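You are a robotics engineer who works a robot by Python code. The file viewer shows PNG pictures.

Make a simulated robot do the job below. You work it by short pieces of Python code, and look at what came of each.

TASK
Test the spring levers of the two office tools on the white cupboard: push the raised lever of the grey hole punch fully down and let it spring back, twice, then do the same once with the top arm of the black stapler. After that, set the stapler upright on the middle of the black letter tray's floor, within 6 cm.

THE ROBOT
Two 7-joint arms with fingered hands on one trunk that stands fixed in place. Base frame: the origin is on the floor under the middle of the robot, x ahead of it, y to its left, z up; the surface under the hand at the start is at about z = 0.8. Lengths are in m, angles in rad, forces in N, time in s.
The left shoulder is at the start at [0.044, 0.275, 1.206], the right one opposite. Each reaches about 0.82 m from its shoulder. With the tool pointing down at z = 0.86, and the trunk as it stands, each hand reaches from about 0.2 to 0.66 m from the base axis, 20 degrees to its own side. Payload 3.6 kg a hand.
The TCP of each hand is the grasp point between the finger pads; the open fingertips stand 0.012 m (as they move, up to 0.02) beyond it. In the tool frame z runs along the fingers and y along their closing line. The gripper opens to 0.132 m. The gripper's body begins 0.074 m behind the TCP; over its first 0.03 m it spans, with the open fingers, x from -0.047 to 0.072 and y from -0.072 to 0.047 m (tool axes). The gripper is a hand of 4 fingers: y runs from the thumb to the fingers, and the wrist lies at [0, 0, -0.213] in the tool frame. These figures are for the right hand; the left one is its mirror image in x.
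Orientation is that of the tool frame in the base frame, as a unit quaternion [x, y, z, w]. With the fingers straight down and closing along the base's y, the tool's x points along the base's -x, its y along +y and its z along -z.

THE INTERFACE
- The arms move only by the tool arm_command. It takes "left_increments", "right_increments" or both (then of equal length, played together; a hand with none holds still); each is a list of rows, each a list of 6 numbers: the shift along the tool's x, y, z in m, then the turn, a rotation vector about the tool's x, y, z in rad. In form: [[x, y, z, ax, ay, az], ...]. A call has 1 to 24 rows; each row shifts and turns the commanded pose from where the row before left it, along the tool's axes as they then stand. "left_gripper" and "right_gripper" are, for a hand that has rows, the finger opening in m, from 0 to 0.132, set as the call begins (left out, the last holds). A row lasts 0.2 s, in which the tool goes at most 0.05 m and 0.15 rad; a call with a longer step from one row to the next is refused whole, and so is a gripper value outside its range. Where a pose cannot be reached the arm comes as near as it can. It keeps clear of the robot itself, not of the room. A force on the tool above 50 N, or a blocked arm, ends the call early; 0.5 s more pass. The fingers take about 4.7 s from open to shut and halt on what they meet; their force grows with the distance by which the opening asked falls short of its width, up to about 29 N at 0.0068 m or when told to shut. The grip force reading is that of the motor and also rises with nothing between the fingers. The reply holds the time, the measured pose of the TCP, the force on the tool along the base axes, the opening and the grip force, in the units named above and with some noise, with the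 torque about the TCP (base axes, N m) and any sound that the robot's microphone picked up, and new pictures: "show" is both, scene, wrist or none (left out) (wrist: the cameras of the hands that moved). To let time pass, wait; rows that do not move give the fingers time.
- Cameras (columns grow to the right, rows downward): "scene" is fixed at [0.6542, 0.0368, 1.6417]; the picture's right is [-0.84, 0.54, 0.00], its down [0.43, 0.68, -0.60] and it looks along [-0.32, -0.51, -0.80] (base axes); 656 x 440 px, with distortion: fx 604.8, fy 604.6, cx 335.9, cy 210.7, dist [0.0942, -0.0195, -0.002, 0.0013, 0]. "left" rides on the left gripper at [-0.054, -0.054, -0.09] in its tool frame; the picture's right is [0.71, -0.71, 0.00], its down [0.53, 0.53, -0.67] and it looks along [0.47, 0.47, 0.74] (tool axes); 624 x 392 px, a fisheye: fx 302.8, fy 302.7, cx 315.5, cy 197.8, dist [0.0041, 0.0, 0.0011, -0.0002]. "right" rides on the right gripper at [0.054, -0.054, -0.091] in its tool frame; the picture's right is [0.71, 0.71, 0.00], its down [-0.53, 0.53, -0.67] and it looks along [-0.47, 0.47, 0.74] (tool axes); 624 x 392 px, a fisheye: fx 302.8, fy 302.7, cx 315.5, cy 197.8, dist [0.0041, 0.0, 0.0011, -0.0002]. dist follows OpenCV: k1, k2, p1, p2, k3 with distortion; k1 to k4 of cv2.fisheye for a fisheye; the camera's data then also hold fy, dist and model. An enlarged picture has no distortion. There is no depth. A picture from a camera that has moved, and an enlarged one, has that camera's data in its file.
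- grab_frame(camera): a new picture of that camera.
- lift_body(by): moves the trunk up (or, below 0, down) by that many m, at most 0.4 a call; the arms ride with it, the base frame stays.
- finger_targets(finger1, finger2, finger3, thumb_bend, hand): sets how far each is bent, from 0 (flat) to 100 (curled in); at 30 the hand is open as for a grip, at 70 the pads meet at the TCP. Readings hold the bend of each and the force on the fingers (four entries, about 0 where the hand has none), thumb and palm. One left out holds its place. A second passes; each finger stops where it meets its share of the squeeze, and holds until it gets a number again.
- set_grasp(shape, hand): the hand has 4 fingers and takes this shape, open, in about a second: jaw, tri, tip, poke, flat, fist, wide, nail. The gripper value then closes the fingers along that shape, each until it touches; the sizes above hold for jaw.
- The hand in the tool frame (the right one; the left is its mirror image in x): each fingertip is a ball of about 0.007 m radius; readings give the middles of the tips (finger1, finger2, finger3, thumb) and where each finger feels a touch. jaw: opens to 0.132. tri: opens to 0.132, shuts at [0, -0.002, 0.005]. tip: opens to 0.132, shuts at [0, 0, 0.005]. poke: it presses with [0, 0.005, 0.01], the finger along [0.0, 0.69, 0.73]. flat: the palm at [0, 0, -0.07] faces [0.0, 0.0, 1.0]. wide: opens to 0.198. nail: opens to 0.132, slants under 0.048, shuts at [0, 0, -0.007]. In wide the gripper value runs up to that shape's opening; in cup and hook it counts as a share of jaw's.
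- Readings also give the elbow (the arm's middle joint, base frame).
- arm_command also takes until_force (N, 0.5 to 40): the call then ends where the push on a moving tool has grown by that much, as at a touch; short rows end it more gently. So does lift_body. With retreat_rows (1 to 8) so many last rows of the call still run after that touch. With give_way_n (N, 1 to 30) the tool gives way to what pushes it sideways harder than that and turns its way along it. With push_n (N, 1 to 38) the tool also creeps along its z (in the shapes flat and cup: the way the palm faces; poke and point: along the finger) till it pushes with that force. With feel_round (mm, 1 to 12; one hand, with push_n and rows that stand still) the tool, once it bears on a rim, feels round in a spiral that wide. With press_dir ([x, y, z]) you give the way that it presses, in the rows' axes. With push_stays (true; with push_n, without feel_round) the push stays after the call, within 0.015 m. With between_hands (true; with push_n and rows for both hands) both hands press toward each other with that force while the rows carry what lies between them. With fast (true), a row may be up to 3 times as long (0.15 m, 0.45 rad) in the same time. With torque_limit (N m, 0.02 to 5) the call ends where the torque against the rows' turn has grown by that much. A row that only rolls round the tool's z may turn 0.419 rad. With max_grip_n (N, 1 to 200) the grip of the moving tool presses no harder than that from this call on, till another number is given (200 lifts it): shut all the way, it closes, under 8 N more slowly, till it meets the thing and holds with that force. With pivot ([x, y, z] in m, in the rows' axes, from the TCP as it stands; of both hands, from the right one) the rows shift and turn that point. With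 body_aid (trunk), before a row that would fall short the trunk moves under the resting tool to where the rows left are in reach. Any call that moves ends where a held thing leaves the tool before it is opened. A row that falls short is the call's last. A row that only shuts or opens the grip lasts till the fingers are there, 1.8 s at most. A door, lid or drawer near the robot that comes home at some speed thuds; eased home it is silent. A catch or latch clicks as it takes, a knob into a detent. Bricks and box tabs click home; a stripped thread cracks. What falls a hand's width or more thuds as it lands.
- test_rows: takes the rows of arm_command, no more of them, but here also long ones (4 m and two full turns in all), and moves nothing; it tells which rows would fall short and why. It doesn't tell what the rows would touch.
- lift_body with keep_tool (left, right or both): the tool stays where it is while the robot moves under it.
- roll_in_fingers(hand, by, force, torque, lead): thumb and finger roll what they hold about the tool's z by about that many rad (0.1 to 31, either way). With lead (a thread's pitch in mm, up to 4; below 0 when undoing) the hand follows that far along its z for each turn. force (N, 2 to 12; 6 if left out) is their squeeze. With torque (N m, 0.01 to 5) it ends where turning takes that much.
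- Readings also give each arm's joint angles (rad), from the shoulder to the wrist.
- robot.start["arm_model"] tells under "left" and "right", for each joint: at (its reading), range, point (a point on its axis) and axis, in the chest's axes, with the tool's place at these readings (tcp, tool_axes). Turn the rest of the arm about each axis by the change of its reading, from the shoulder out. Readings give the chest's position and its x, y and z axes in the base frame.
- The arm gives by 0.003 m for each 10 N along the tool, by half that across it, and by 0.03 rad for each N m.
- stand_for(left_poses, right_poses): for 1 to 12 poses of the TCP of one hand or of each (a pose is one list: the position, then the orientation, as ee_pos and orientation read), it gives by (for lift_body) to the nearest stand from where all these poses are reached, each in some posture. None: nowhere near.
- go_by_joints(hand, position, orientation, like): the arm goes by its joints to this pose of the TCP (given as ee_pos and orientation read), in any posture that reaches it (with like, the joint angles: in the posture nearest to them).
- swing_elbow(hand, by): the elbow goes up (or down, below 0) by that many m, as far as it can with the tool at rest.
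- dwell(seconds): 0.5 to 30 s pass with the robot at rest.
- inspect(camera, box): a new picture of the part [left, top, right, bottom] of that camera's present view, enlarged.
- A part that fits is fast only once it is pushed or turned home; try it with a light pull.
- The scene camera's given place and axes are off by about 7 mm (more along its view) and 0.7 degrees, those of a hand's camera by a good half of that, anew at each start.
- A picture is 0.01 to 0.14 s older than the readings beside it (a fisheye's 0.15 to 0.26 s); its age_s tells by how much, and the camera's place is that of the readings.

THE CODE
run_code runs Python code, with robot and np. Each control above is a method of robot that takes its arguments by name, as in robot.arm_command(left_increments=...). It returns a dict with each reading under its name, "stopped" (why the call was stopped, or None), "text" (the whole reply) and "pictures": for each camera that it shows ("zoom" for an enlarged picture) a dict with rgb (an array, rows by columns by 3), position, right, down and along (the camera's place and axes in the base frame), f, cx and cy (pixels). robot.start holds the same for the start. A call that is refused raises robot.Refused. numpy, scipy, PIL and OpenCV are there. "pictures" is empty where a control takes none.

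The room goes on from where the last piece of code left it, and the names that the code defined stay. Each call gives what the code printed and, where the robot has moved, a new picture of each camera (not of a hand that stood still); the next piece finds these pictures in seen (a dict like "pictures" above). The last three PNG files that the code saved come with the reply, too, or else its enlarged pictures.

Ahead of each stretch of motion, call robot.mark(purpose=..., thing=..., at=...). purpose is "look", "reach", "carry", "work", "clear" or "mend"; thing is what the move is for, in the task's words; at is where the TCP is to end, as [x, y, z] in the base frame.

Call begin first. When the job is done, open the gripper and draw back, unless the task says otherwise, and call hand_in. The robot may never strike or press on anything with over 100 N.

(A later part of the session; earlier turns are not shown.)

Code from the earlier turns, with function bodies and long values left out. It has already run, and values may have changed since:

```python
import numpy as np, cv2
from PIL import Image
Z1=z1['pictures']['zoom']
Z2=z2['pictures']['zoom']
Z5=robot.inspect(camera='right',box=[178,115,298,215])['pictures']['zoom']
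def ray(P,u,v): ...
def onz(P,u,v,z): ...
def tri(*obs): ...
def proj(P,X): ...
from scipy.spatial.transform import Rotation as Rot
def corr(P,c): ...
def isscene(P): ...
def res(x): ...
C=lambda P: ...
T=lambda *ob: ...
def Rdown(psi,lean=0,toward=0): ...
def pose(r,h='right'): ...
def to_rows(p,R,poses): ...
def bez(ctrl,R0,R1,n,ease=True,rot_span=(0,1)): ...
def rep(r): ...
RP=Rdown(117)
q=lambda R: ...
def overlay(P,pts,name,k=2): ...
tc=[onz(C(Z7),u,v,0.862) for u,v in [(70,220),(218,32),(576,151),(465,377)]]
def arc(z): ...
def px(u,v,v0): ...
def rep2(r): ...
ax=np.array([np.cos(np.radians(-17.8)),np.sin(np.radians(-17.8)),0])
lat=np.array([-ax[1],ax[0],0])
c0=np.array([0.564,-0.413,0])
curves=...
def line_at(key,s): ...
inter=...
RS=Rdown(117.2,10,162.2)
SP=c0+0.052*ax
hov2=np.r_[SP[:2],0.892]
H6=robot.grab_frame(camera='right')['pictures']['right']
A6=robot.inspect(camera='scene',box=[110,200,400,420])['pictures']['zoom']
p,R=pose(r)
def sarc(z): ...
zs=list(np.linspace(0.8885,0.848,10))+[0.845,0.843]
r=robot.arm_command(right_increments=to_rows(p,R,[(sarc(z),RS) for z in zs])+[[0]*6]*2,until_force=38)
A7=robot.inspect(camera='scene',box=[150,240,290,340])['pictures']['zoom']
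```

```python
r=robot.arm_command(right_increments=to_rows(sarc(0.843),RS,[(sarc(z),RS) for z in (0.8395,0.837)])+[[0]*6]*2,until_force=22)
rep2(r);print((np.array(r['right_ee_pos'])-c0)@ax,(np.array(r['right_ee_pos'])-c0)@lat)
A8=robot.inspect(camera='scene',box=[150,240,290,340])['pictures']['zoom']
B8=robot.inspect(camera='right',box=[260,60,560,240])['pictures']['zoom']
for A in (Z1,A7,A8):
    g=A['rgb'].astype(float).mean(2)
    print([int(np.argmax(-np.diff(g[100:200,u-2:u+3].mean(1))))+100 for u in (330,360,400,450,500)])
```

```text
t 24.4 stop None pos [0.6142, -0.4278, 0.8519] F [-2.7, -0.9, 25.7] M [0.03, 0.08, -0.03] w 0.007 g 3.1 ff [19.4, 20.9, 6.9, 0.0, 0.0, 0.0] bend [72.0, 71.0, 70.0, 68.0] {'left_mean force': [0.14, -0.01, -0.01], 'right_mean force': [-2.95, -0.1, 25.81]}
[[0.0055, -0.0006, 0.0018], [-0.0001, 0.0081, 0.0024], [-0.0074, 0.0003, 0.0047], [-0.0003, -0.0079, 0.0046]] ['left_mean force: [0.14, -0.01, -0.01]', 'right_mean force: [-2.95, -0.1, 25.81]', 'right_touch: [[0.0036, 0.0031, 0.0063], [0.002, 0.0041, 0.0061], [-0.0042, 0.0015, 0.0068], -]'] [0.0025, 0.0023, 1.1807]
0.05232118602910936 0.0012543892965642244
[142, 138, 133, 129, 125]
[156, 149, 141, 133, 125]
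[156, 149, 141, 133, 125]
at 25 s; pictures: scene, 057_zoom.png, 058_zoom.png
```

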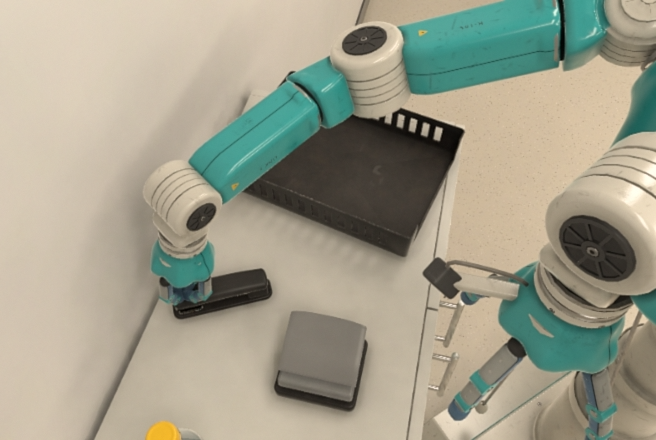

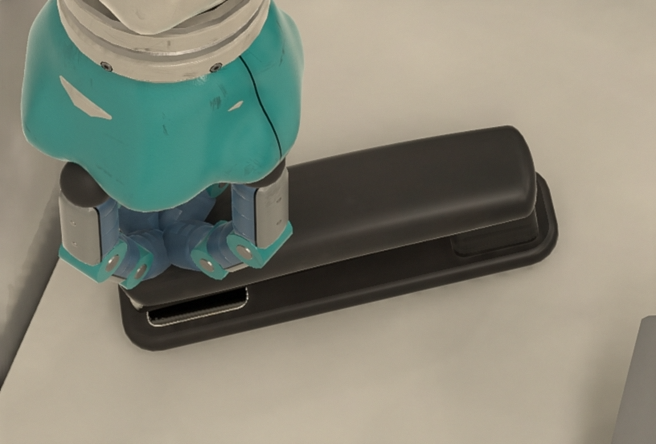

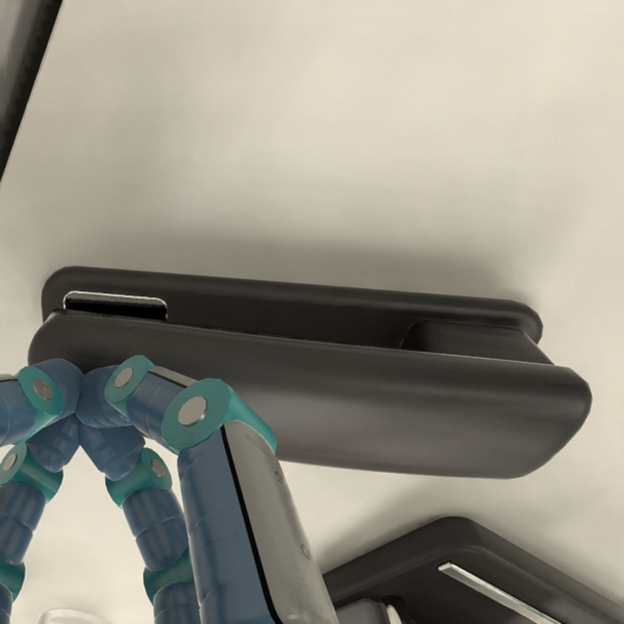

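```python
robot.mark(purpose='work',thing='top arm of the black stapler, let it spring back',at=[float(a) for a in c0+0.046*ax+[0,0,0.892]])
r=robot.arm_command(right_increments=to_rows(sarc(0.837),RS,[(sarc(0.848),RS),(sarc(0.862),RS),(c0+0.049*ax+[0,0,0.877],RS),(c0+0.046*ax+[0,0,0.892],RS)]))
rep2(r)
A9=robot.inspect(camera='scene',box=[150,240,290,340])['pictures']['zoom']
g=A9['rgb'].astype(float).mean(2)
e=[int(np.argmax(-np.diff(g[100:200,u-2:u+3].mean(1))))+100 for u in (360,400,450,500)];print(e)
RG=Rdown(117.2,7,162.2)
G=c0-0.0065*ax+[0,0,0.855]
p,R=pose(r)
if abs(r['right_wrist_force'][2])<2 and abs(e[1]-133)<=1:
    robot.mark(purpose='reach',thing='black stapler',at=[float(a) for a in G])
    over=G-RG[:,2]*0.036
    path=bez([p,p-0.012*ax+[0,0,0.905-p[2]],G-RG[:,2]*0.058,over],R,RG,12,ease=False)+[(G-RG[:,2]*d,RG) for d in (0.028,0.019,0.011,0.004,0)]
    print(np.array([a for a,b in path]))
    r=robot.arm_command(right_increments=to_rows(p,R,path),right_gripper=0.082);rep2(r)
    print((np.array(r['right_ee_pos'])-c0)@ax,(np.array(r['right_ee_pos'])-c0)@lat)
    p,R=pose(r)
    for t in r['right_fingertips']:
        X=p+R@np.array(t)-c0;print(round(X@ax,4),round(X@lat,4),round(X[2],4))
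    A10=robot.inspect(camera='scene',box=[150,230,300,340])['pictures']['zoom']
```

```text
t 26.6 stop None pos [0.6069, -0.4266, 0.8908] F [0.1, -1.0, 0.4] M [0.03, 0.04, 0.0] w 0.0071 g 3.0 ff [0.0, 0.1, 0.1, 0.0, 0.0, 0.0] bend [70.0, 70.0, 70.0, 67.0] {}
[[0.0069, 0.0004, 0.0037], [0.0004, 0.008, 0.0037], [-0.0074, 0.0003, 0.0047], [-0.0003, -0.0088, 0.0033]] [] [0.0039, 0.0003, 1.181]
[138, 133, 129, 125]
[[ 0.6029 -0.4253  0.8946]
 [ 0.5984 -0.4239  0.8975]
 [ 0.5935 -0.4223  0.8998]
 [ 0.5885 -0.4207  0.9016]
 [ 0.5833 -0.4191  0.903 ]
 [ 0.578  -0.4174  0.904 ]
 [ 0.5727 -0.4157  0.9044]
 [ 0.5673 -0.414   0.9042]
 [ 0.5621 -0.4124  0.9031]
 [ 0.5573 -0.4108  0.9007]
 [ 0.5541 -0.4098  0.8963]
 [ 0.5536 -0.4097  0.8907]
 [ 0.5546 -0.41    0.8828]
 [ 0.5556 -0.4103  0.8739]
 [ 0.5565 -0.4106  0.8659]
 [ 0.5573 -0.4109  0.859 ]
 [ 0.5578 -0.411   0.855 ]]
t 30.7 stop None pos [0.5574, -0.4109, 0.8543] F [-0.5, 0.4, -1.3] M [0.05, 0.0, 0.03] w 0.0825 g 0.0 ff [0.1, 0.0, 0.1, 0.0, 0.0, 0.0] bend [45.0, 45.0, 45.0, 45.0] {}
[[0.0479, -0.0006, 0.0054], [0.0002, 0.0479, 0.0053], [-0.0475, -0.0001, 0.0048], [0.0, -0.0485, 0.0045]] [] [0.0041, 0.0004, 1.1811]
-0.006926014132520576 -1.8117287997996307e-05
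-0.0395 -0.0343 0.8448
-0.04 0.0338 0.8449
0.0271 0.0335 0.8537
0.0276 -0.0344 0.8541
at 31 s; pictures: scene, right, left, 061_zoom.png, 063_zoom.png
```

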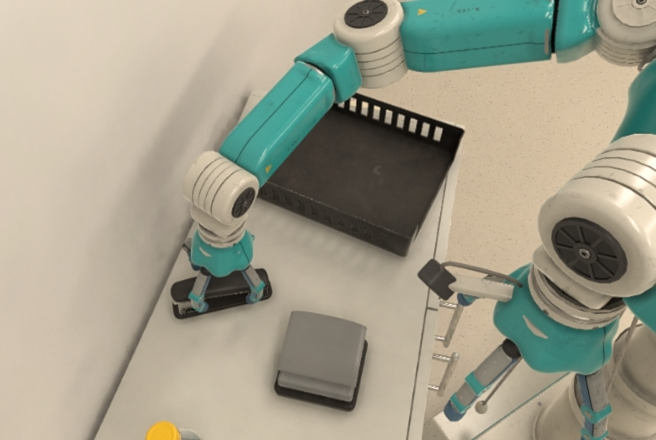

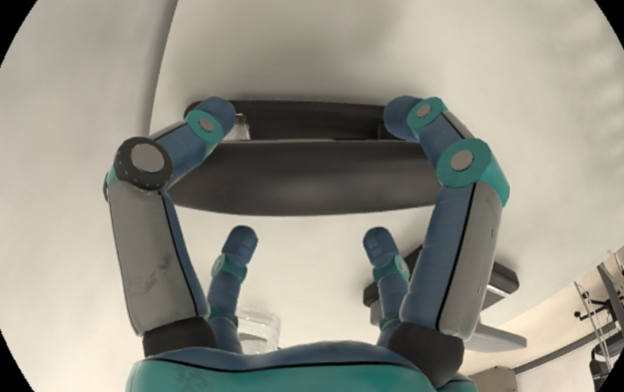

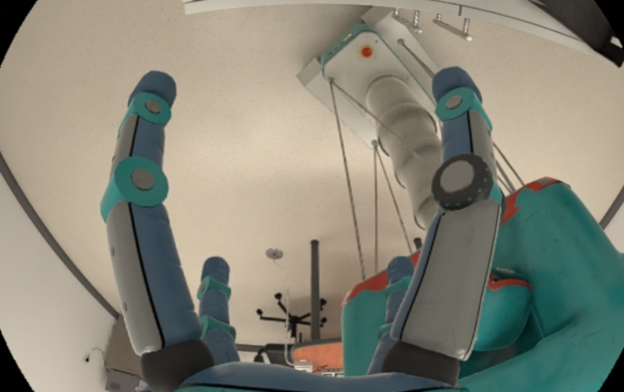

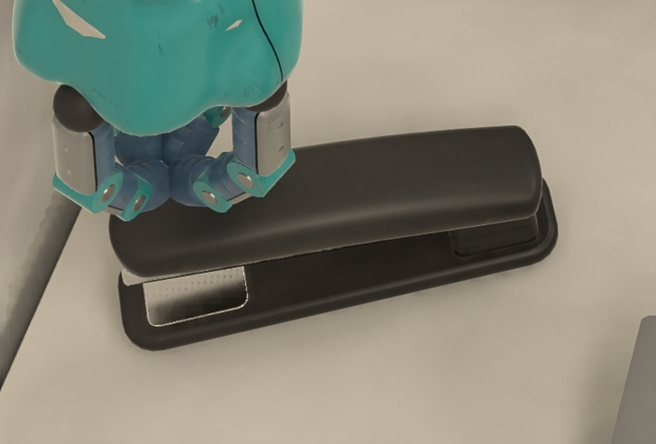

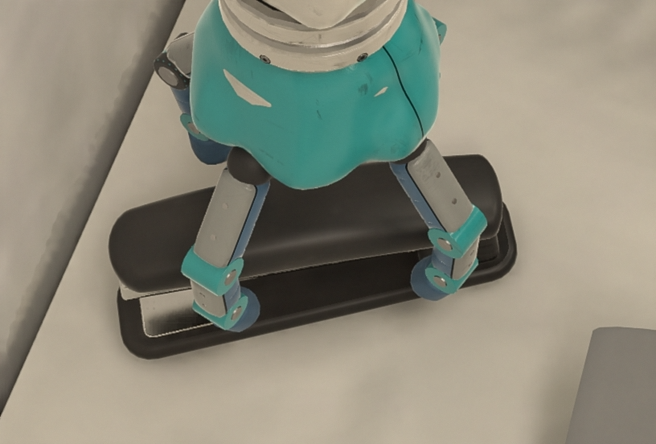

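```python
H10=robot.grab_frame(camera='right')['pictures']['right']
Image.fromarray(cv2.resize(H10['rgb'][70:270,160:470],None,fx=4,fy=4,interpolation=cv2.INTER_CUBIC)).save('h.png')
curves['h_low']=(H10,[(250,141),(315,139.5),(380,140),(400,140.5)])
curves['h_top']=(H10,[(220,211),(270,214.5),(315,215),(400,209)])
curves['h_base']=(H10,[(240,100),(315,101),(380,105)])
for s in (-0.025,0,0.02):
    Ls={k:line_at(k,s) for k in curves}
    print(s,'low edge',inter('h_low','r_far'),np.round(Ls['h_low'],4),np.round(Ls['r_far'],4),'top',inter('h_top','r_near'),inter('h_top','sc_far'),'base',Ls['h_base'][0])
```

```text
-0.025 low edge (np.float64(-0.0116), np.float64(0.8243)) [ 0.0028 -0.0326] [-0.0014 -0.0265] top (np.float64(0.0209), np.float64(0.8396)) (np.float64(-0.006), np.float64(0.8669)) base -0.019142914040652808
0 low edge (np.float64(-0.0112), np.float64(0.8271)) [ 0.0048 -0.0306] [ 0.0001 -0.0248] top (np.float64(0.0214), np.float64(0.8433)) (np.float64(-0.0059), np.float64(0.8708)) base -0.018901730260516045
0.02 low edge (np.float64(-0.0106), np.float64(0.8289)) [ 0.0065 -0.0289] [ 0.0013 -0.0234] top (np.float64(0.0215), np.float64(0.8449)) (np.float64(-0.0058), np.float64(0.872)) base -0.018708783236406634
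at 31 s; pictures: h.png
```

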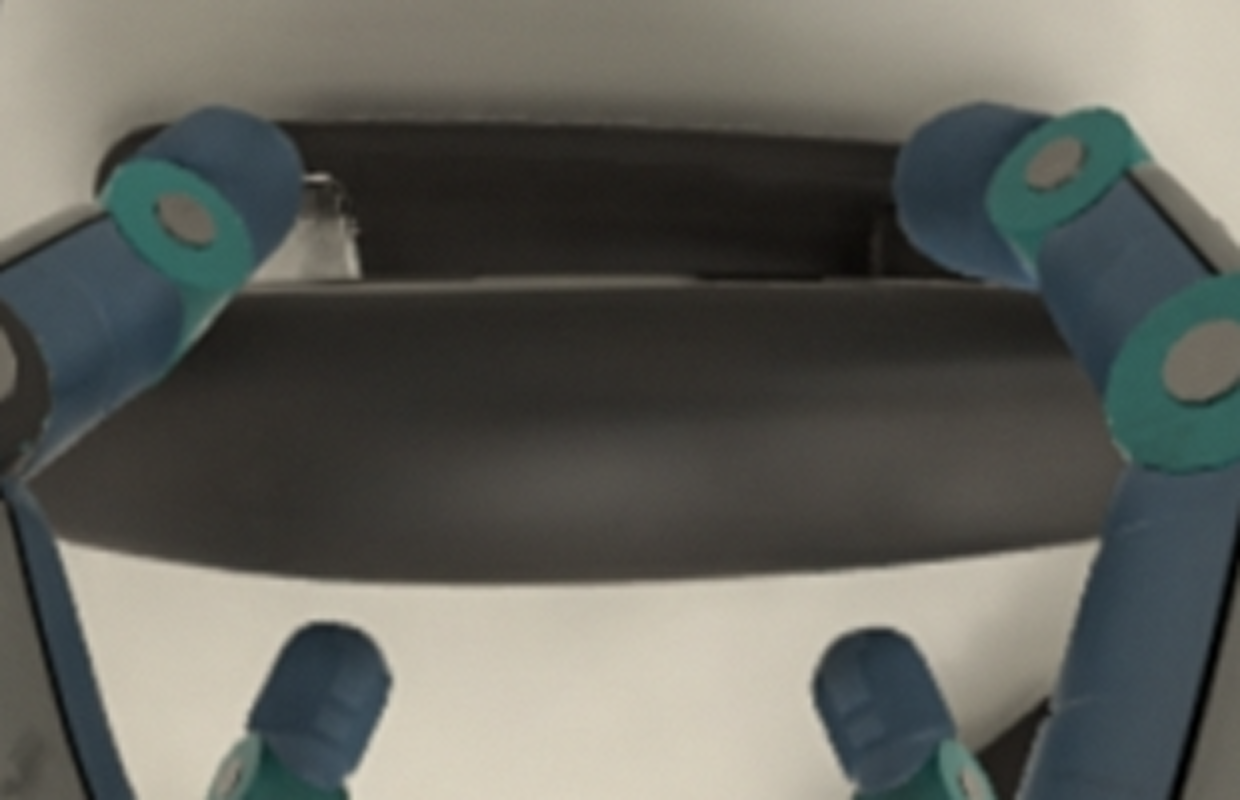

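```python
G2=G+RG[:,2]*0.0075
robot.mark(purpose='reach',thing='black stapler',at=[float(a) for a in G2])
r=robot.arm_command(right_increments=[[0,0,0.0045,0,0,0],[0,0,0.003,0,0,0]]+[[0]*6]*7,right_gripper=0.0,max_grip_n=20);rep2(r)
def tipsrel(r):
    p,R=pose(r)
    for t in r['right_fingertips']:
        X=p+R@np.array(t)-c0;print(round(X@ax,4),round(X@lat,4),round(X[2],4))
tipsrel(r)
A11=robot.inspect(camera='scene',box=[150,230,300,340])['pictures']['zoom']
```

```text
t 33.3 stop None pos [0.5585, -0.413, 0.8457] F [0.8, 0.3, -0.7] M [0.01, 0.0, 0.04] w 0.0482 g 20.5 ff [17.0, 18.4, 19.7, 0.0, 21.3, 0.1] bend [57.0, 56.0, 55.0, 56.0] {'left_mean force': [0.07, 0.06, 0.08], 'right_mean force': [0.21, 0.3, -0.22]}
[[0.0284, 0.0004, 0.0038], [-0.0004, 0.0307, 0.0058], [-0.0316, 0.0003, 0.0059], [-0.0004, -0.0298, 0.0046]] ['left_mean force: [0.07, 0.06, 0.08]', 'right_mean force: [0.21, 0.3, -0.22]', 'right_touch: [[0.0274, 0.0031, 0.0025], [0.0019, 0.0284, 0.0051], [-0.0294, -0.0017, 0.0045], [-0.0014, -0.0264, 0.0046]]'] [0.0042, 0.0002, 1.181]
-0.025 -0.0215 0.8394
-0.0257 0.0203 0.8373
0.0175 0.0208 0.8426
0.0165 -0.0225 0.8438
at 33 s; pictures: scene, right, 067_zoom.png
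```

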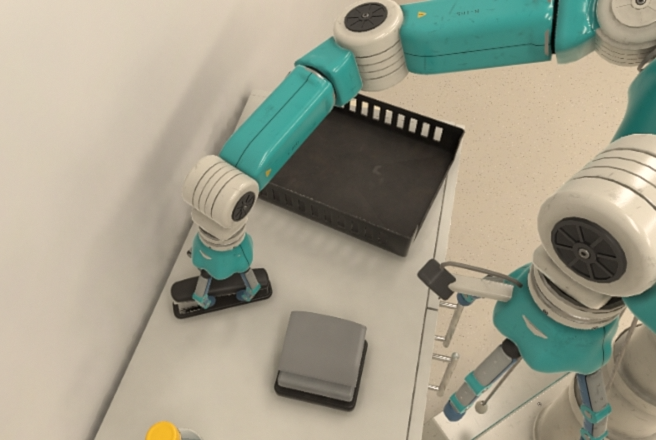

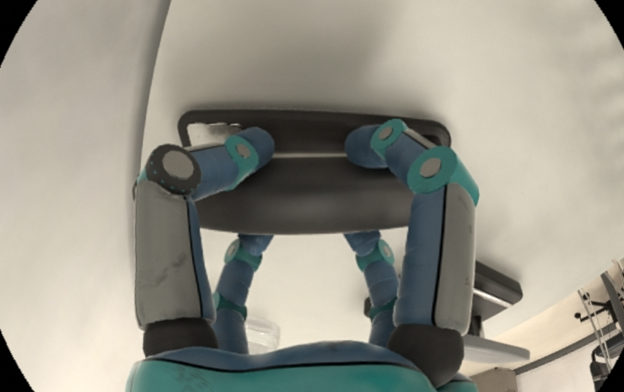

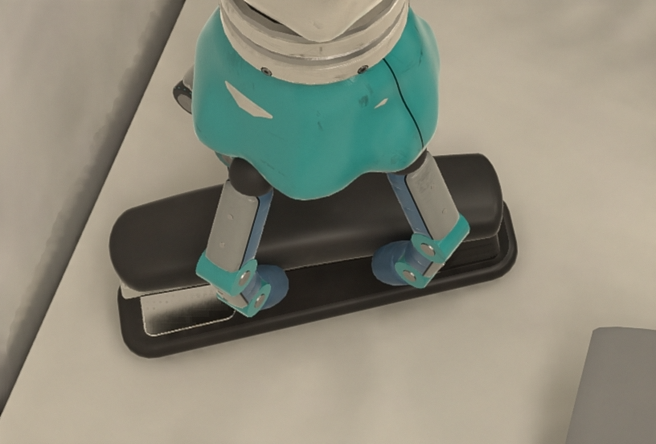

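```python
pg,Rg=pose(r);HG=seen['right']
TC=np.mean(tc,0)
yaw=Rot.from_euler('z',-39.8,degrees=True).as_matrix()
off=pg-c0;off[2]=0
PL=np.r_[TC[:2],pg[2]+0.003]+yaw@off
RL=yaw@Rg
robot.mark(purpose='carry',thing='black stapler to the middle of the black letter tray',at=[float(a) for a in PL])
dirn=(PL-pg);dirn[2]=0;dirn/=np.linalg.norm(dirn)
L1=pg+[0,0,0.085]+dirn*0.02
r=robot.arm_command(right_increments=to_rows(pg,Rg,bez([pg,pg+[0,0,0.055],L1],Rg,Rg,6)));rep2(r)
p,R=pose(r)
above=PL+[0,0,0.014]
path=bez([p,p+dirn*0.04+[0,0,0.04],np.r_[PL[:2]-dirn[:2]*0.03,0.97],np.r_[PL[:2],0.96],above],R,RL,17,rot_span=(0,0.85))
print(np.array([a for a,b in path]))
print(robot.test_rows(right_increments=to_rows(p,R,path))['text'])
A12=robot.inspect(camera='scene',box=[110,170,330,340])['pictures']['zoom']
```

```text
t 35.6 stop None pos [0.5403, -0.42, 0.9324] F [0.2, 0.1, -2.9] M [-0.02, -0.01, 0.0] w 0.0482 g 19.6 ff [17.1, 18.2, 19.8, 0.1, 21.2, 0.0] bend [57.0, 56.0, 55.0, 56.0] {}
[[0.0284, 0.0004, 0.0038], [-0.0004, 0.0307, 0.0058], [-0.0316, 0.0003, 0.0059], [-0.0004, -0.0298, 0.0046]] ['right_touch: [[0.0272, 0.0028, 0.0037], [0.0026, 0.0282, 0.0049], [-0.0294, -0.0019, 0.0052], [-0.0015, -0.0263, 0.0051]]'] [0.0042, 0.0002, 1.1811]
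[[ 0.5337 -0.4226  0.9378]
 [ 0.5224 -0.4272  0.9437]
 [ 0.5068 -0.4334  0.949 ]
 [ 0.4877 -0.441   0.9536]
 [ 0.4659 -0.4497  0.9573]
 [ 0.4419 -0.4593  0.9599]
 [ 0.4163 -0.4695  0.9614]
 [ 0.3899 -0.4801  0.9616]
 [ 0.3632 -0.4907  0.9603]
 [ 0.337  -0.5012  0.9567]
 [ 0.3122 -0.5111  0.9502]
 [ 0.2905 -0.5198  0.9389]
 [ 0.2752 -0.5259  0.9219]
 [ 0.2678 -0.5289  0.9026]
 [ 0.2652 -0.5299  0.8852]
 [ 0.2645 -0.5302  0.8716]
 [ 0.2644 -0.5302  0.8627]]
every row is in reach
right fingertips at the last pose, as now bent (base frame): [[0.236, -0.525, 0.856], [0.271, -0.501, 0.855], [0.296, -0.538, 0.86], [0.258, -0.559, 0.86]]
at 36 s; pictures: scene, right, 071_zoom.png
```

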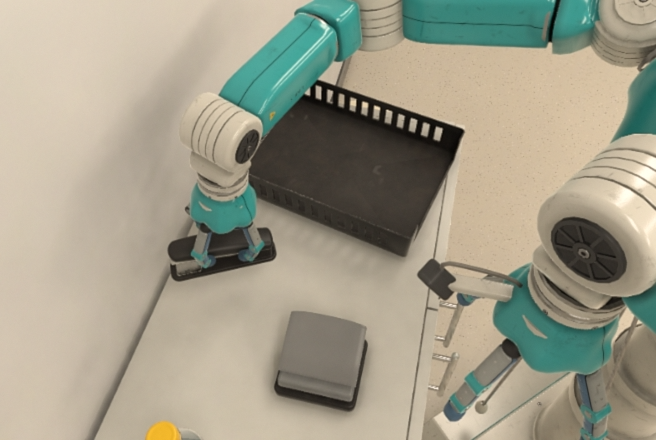

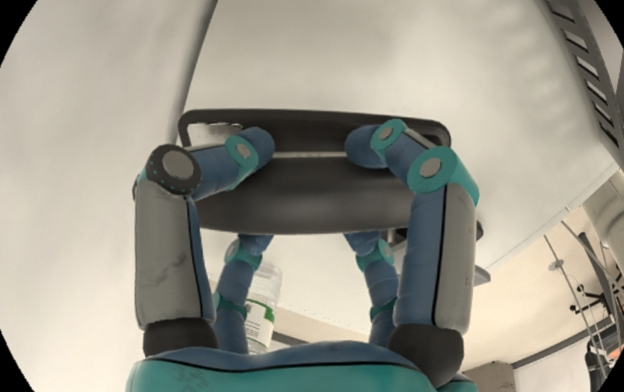

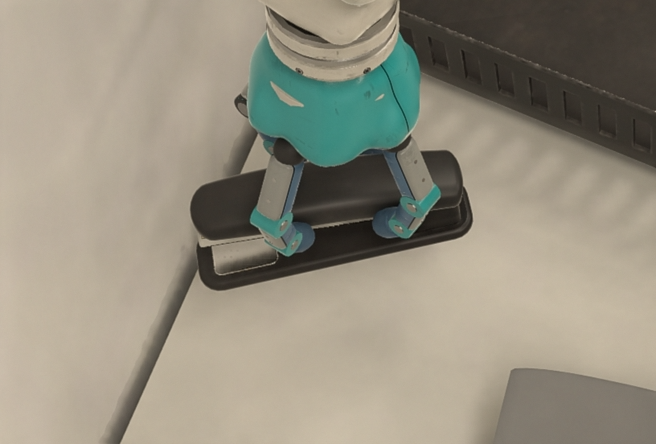

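```python
r=robot.arm_command(right_increments=to_rows(p,R,path));rep2(r)
if r['stopped'] is None and r['right_wrist_force'][2]<-1:
    p,R=pose(r)
    r=robot.arm_command(right_increments=to_rows(above,RL,[(above-[0,0,d],RL) for d in (0.004,0.008,0.0105,0.0125,0.0145,0.0165,0.0185,0.0205,0.0225,0.0245)]),until_force=4);rep2(r)
print(PL,np.degrees(Rot.from_matrix(pose(r)[1]@RL.T).as_rotvec()))
A13=robot.inspect(camera='scene',box=[205,55,485,270])['pictures']['zoom']
```

```text
t 39.5 stop None pos [0.264, -0.5315, 0.8613] F [0.7, 0.2, -2.2] M [0.02, 0.02, 0.01] w 0.0482 g 20.1 ff [17.0, 18.2, 19.8, 0.0, 21.0, 0.0] bend [57.0, 56.0, 55.0, 56.0] {}
[[0.0284, 0.0004, 0.0038], [-0.0004, 0.0307, 0.0058], [-0.0316, 0.0003, 0.0059], [0.0001, -0.0282, 0.0053]] ['right_touch: [[0.0263, 0.0034, 0.004], [0.0021, 0.0281, 0.0054], [-0.0287, -0.0029, 0.0048], [-0.002, -0.0263, 0.005]]'] [0.0038, 0.0001, 1.1811]
t 41.3 stop stopped in row 6 (right hand): the force on the tool changed by as much as was asked; the commanded pose now lies on the row's line, as far along as the tool got pos [0.263, -0.53, 0.8507] F [1.6, -0.9, -0.2] M [-0.05, -0.02, -0.04] w 0.0482 g 20.0 ff [18.1, 19.4, 19.9, 0.0, 21.1, 0.1] bend [57.0, 56.0, 55.0, 56.0] {}
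[[0.0284, 0.0004, 0.0038], [0.0001, 0.0301, 0.0038], [-0.0316, 0.0003, 0.0059], [-0.0001, -0.0286, 0.0044]] ['right_touch: [[0.0265, 0.0016, 0.0039], [0.0021, 0.0276, 0.0057], [-0.0293, -0.0016, 0.0051], [-0.0026, -0.0255, 0.0048]]'] [0.0037, 0.0002, 1.1811]
[ 0.2644 -0.5302  0.8487] [ 0.1042 -0.0398  0.3675]
at 41 s; pictures: scene, right, 075_zoom.png
```

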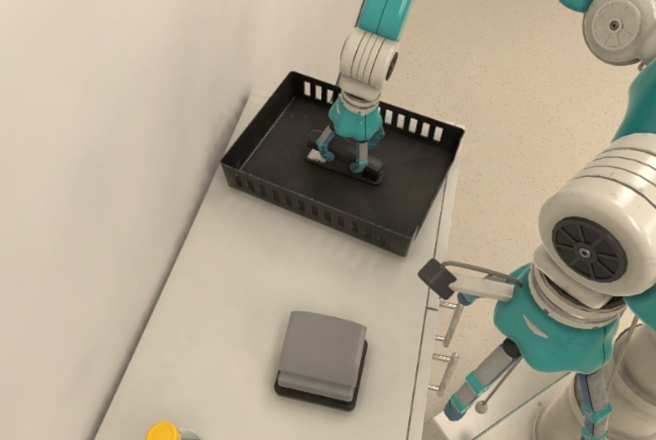

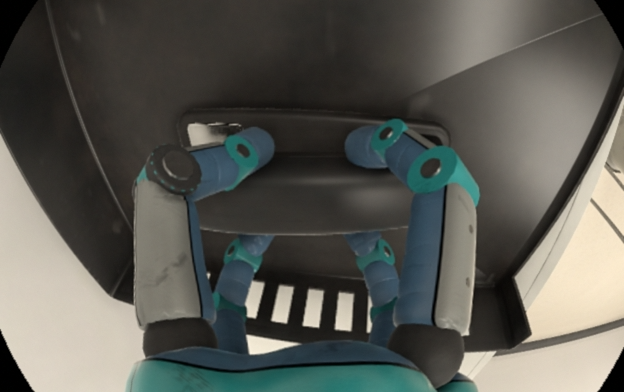

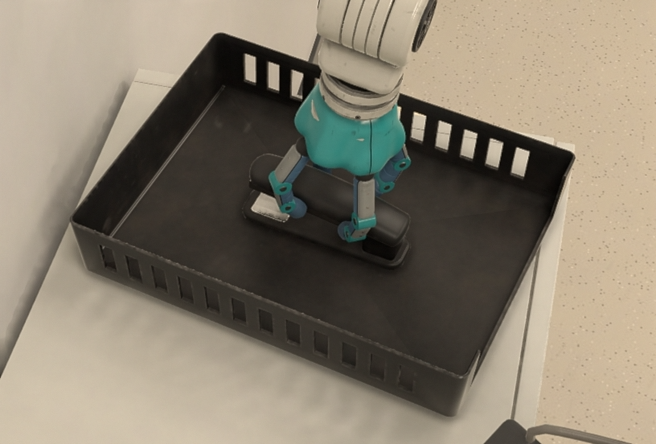

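```python
p,R=pose(r)
end=p+[0,0,0.17]
robot.mark(purpose='clear',thing='black stapler',at=[float(a) for a in end])
rows=[[0]*6]*5+to_rows(p,R,bez([p,end],R,R,11))
t=robot.test_rows(right_increments=rows)['text'];print(t)
r=robot.arm_command(right_increments=rows,right_gripper=0.132);rep2(r)
A14=robot.inspect(camera='scene',box=[205,55,485,270])['pictures']['zoom']
A15=robot.inspect(camera='scene',box=[245,295,405,420])['pictures']['zoom']
ax2=yaw@ax;lat2=yaw@lat;cc=np.r_[TC[:2],0.804]
overlay(A14,[cc+a*ax2+b*lat2 for a in(-.075,.075) for b in (-.018,.018)]+tc,'o.png')
Image.fromarray(np.hstack([Z2['rgb'],A15['rgb']])).save('punch.png')
```

```text
every row is in reach
right fingertips at the last pose, as now bent (base frame): [[0.237, -0.525, 1.014], [0.271, -0.502, 1.014], [0.296, -0.538, 1.018], [0.258, -0.56, 1.018]]
t 46.5 stop None pos [0.2648, -0.5292, 1.0196] F [-0.3, 0.4, -0.9] M [0.02, 0.02, 0.0] w 0.1311 g 0.1 ff [0.1, 0.0, 0.0, 0.0, 0.0, 0.0] bend [30.0, 30.0, 30.0, 30.0] {}
[[0.073, -0.0004, 0.0043], [0.0006, 0.072, 0.0059], [-0.0727, -0.0003, 0.0051], [0.0005, -0.0717, 0.0052]] [] [0.0037, 0.0003, 1.1811]
at 46 s; pictures: scene, right, o.png, punch.png
```

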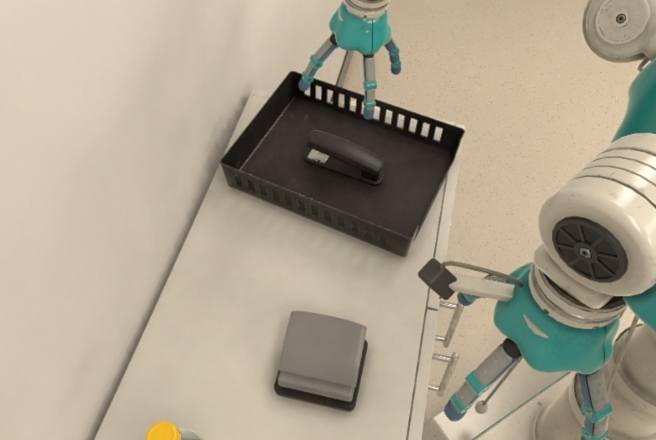

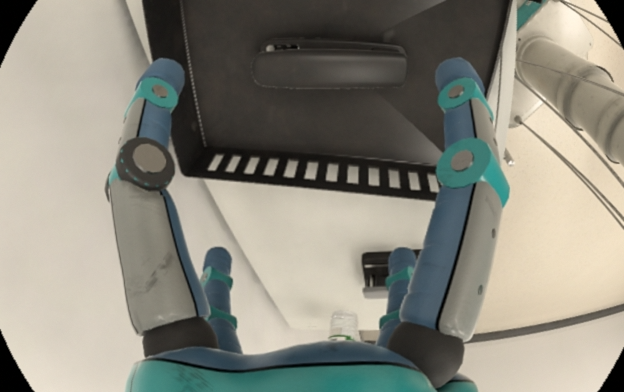

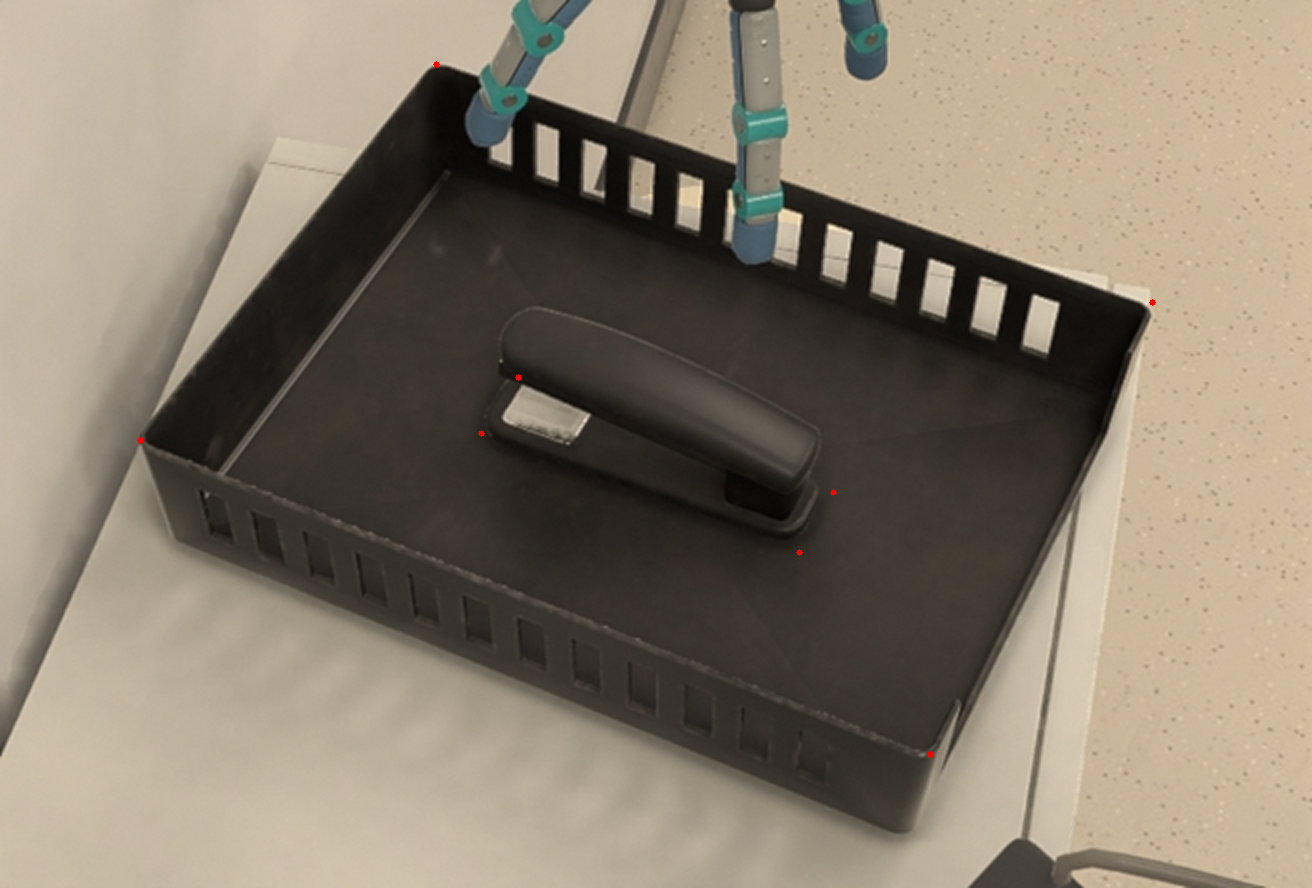

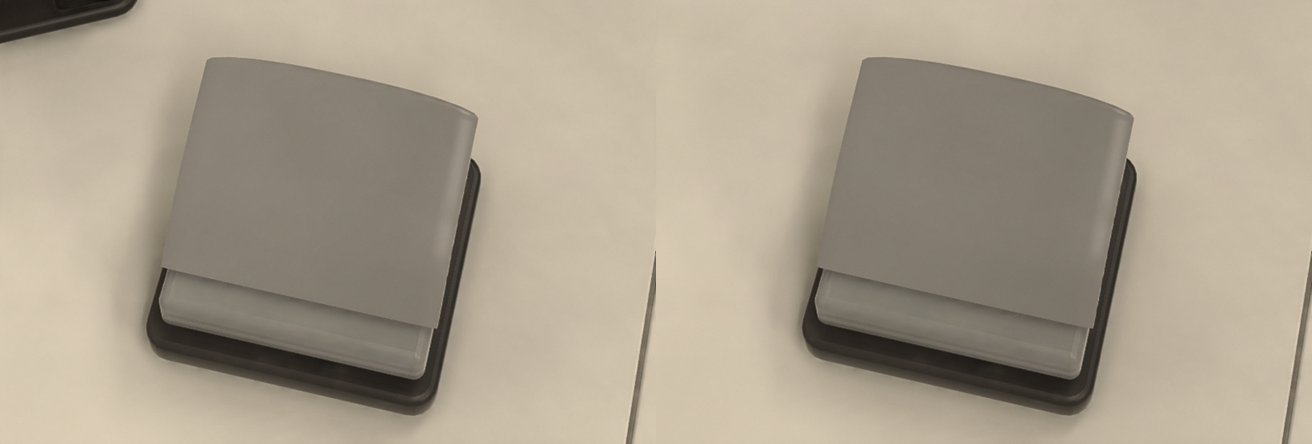

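Request:
hand_in()

```text
Handed in.
```

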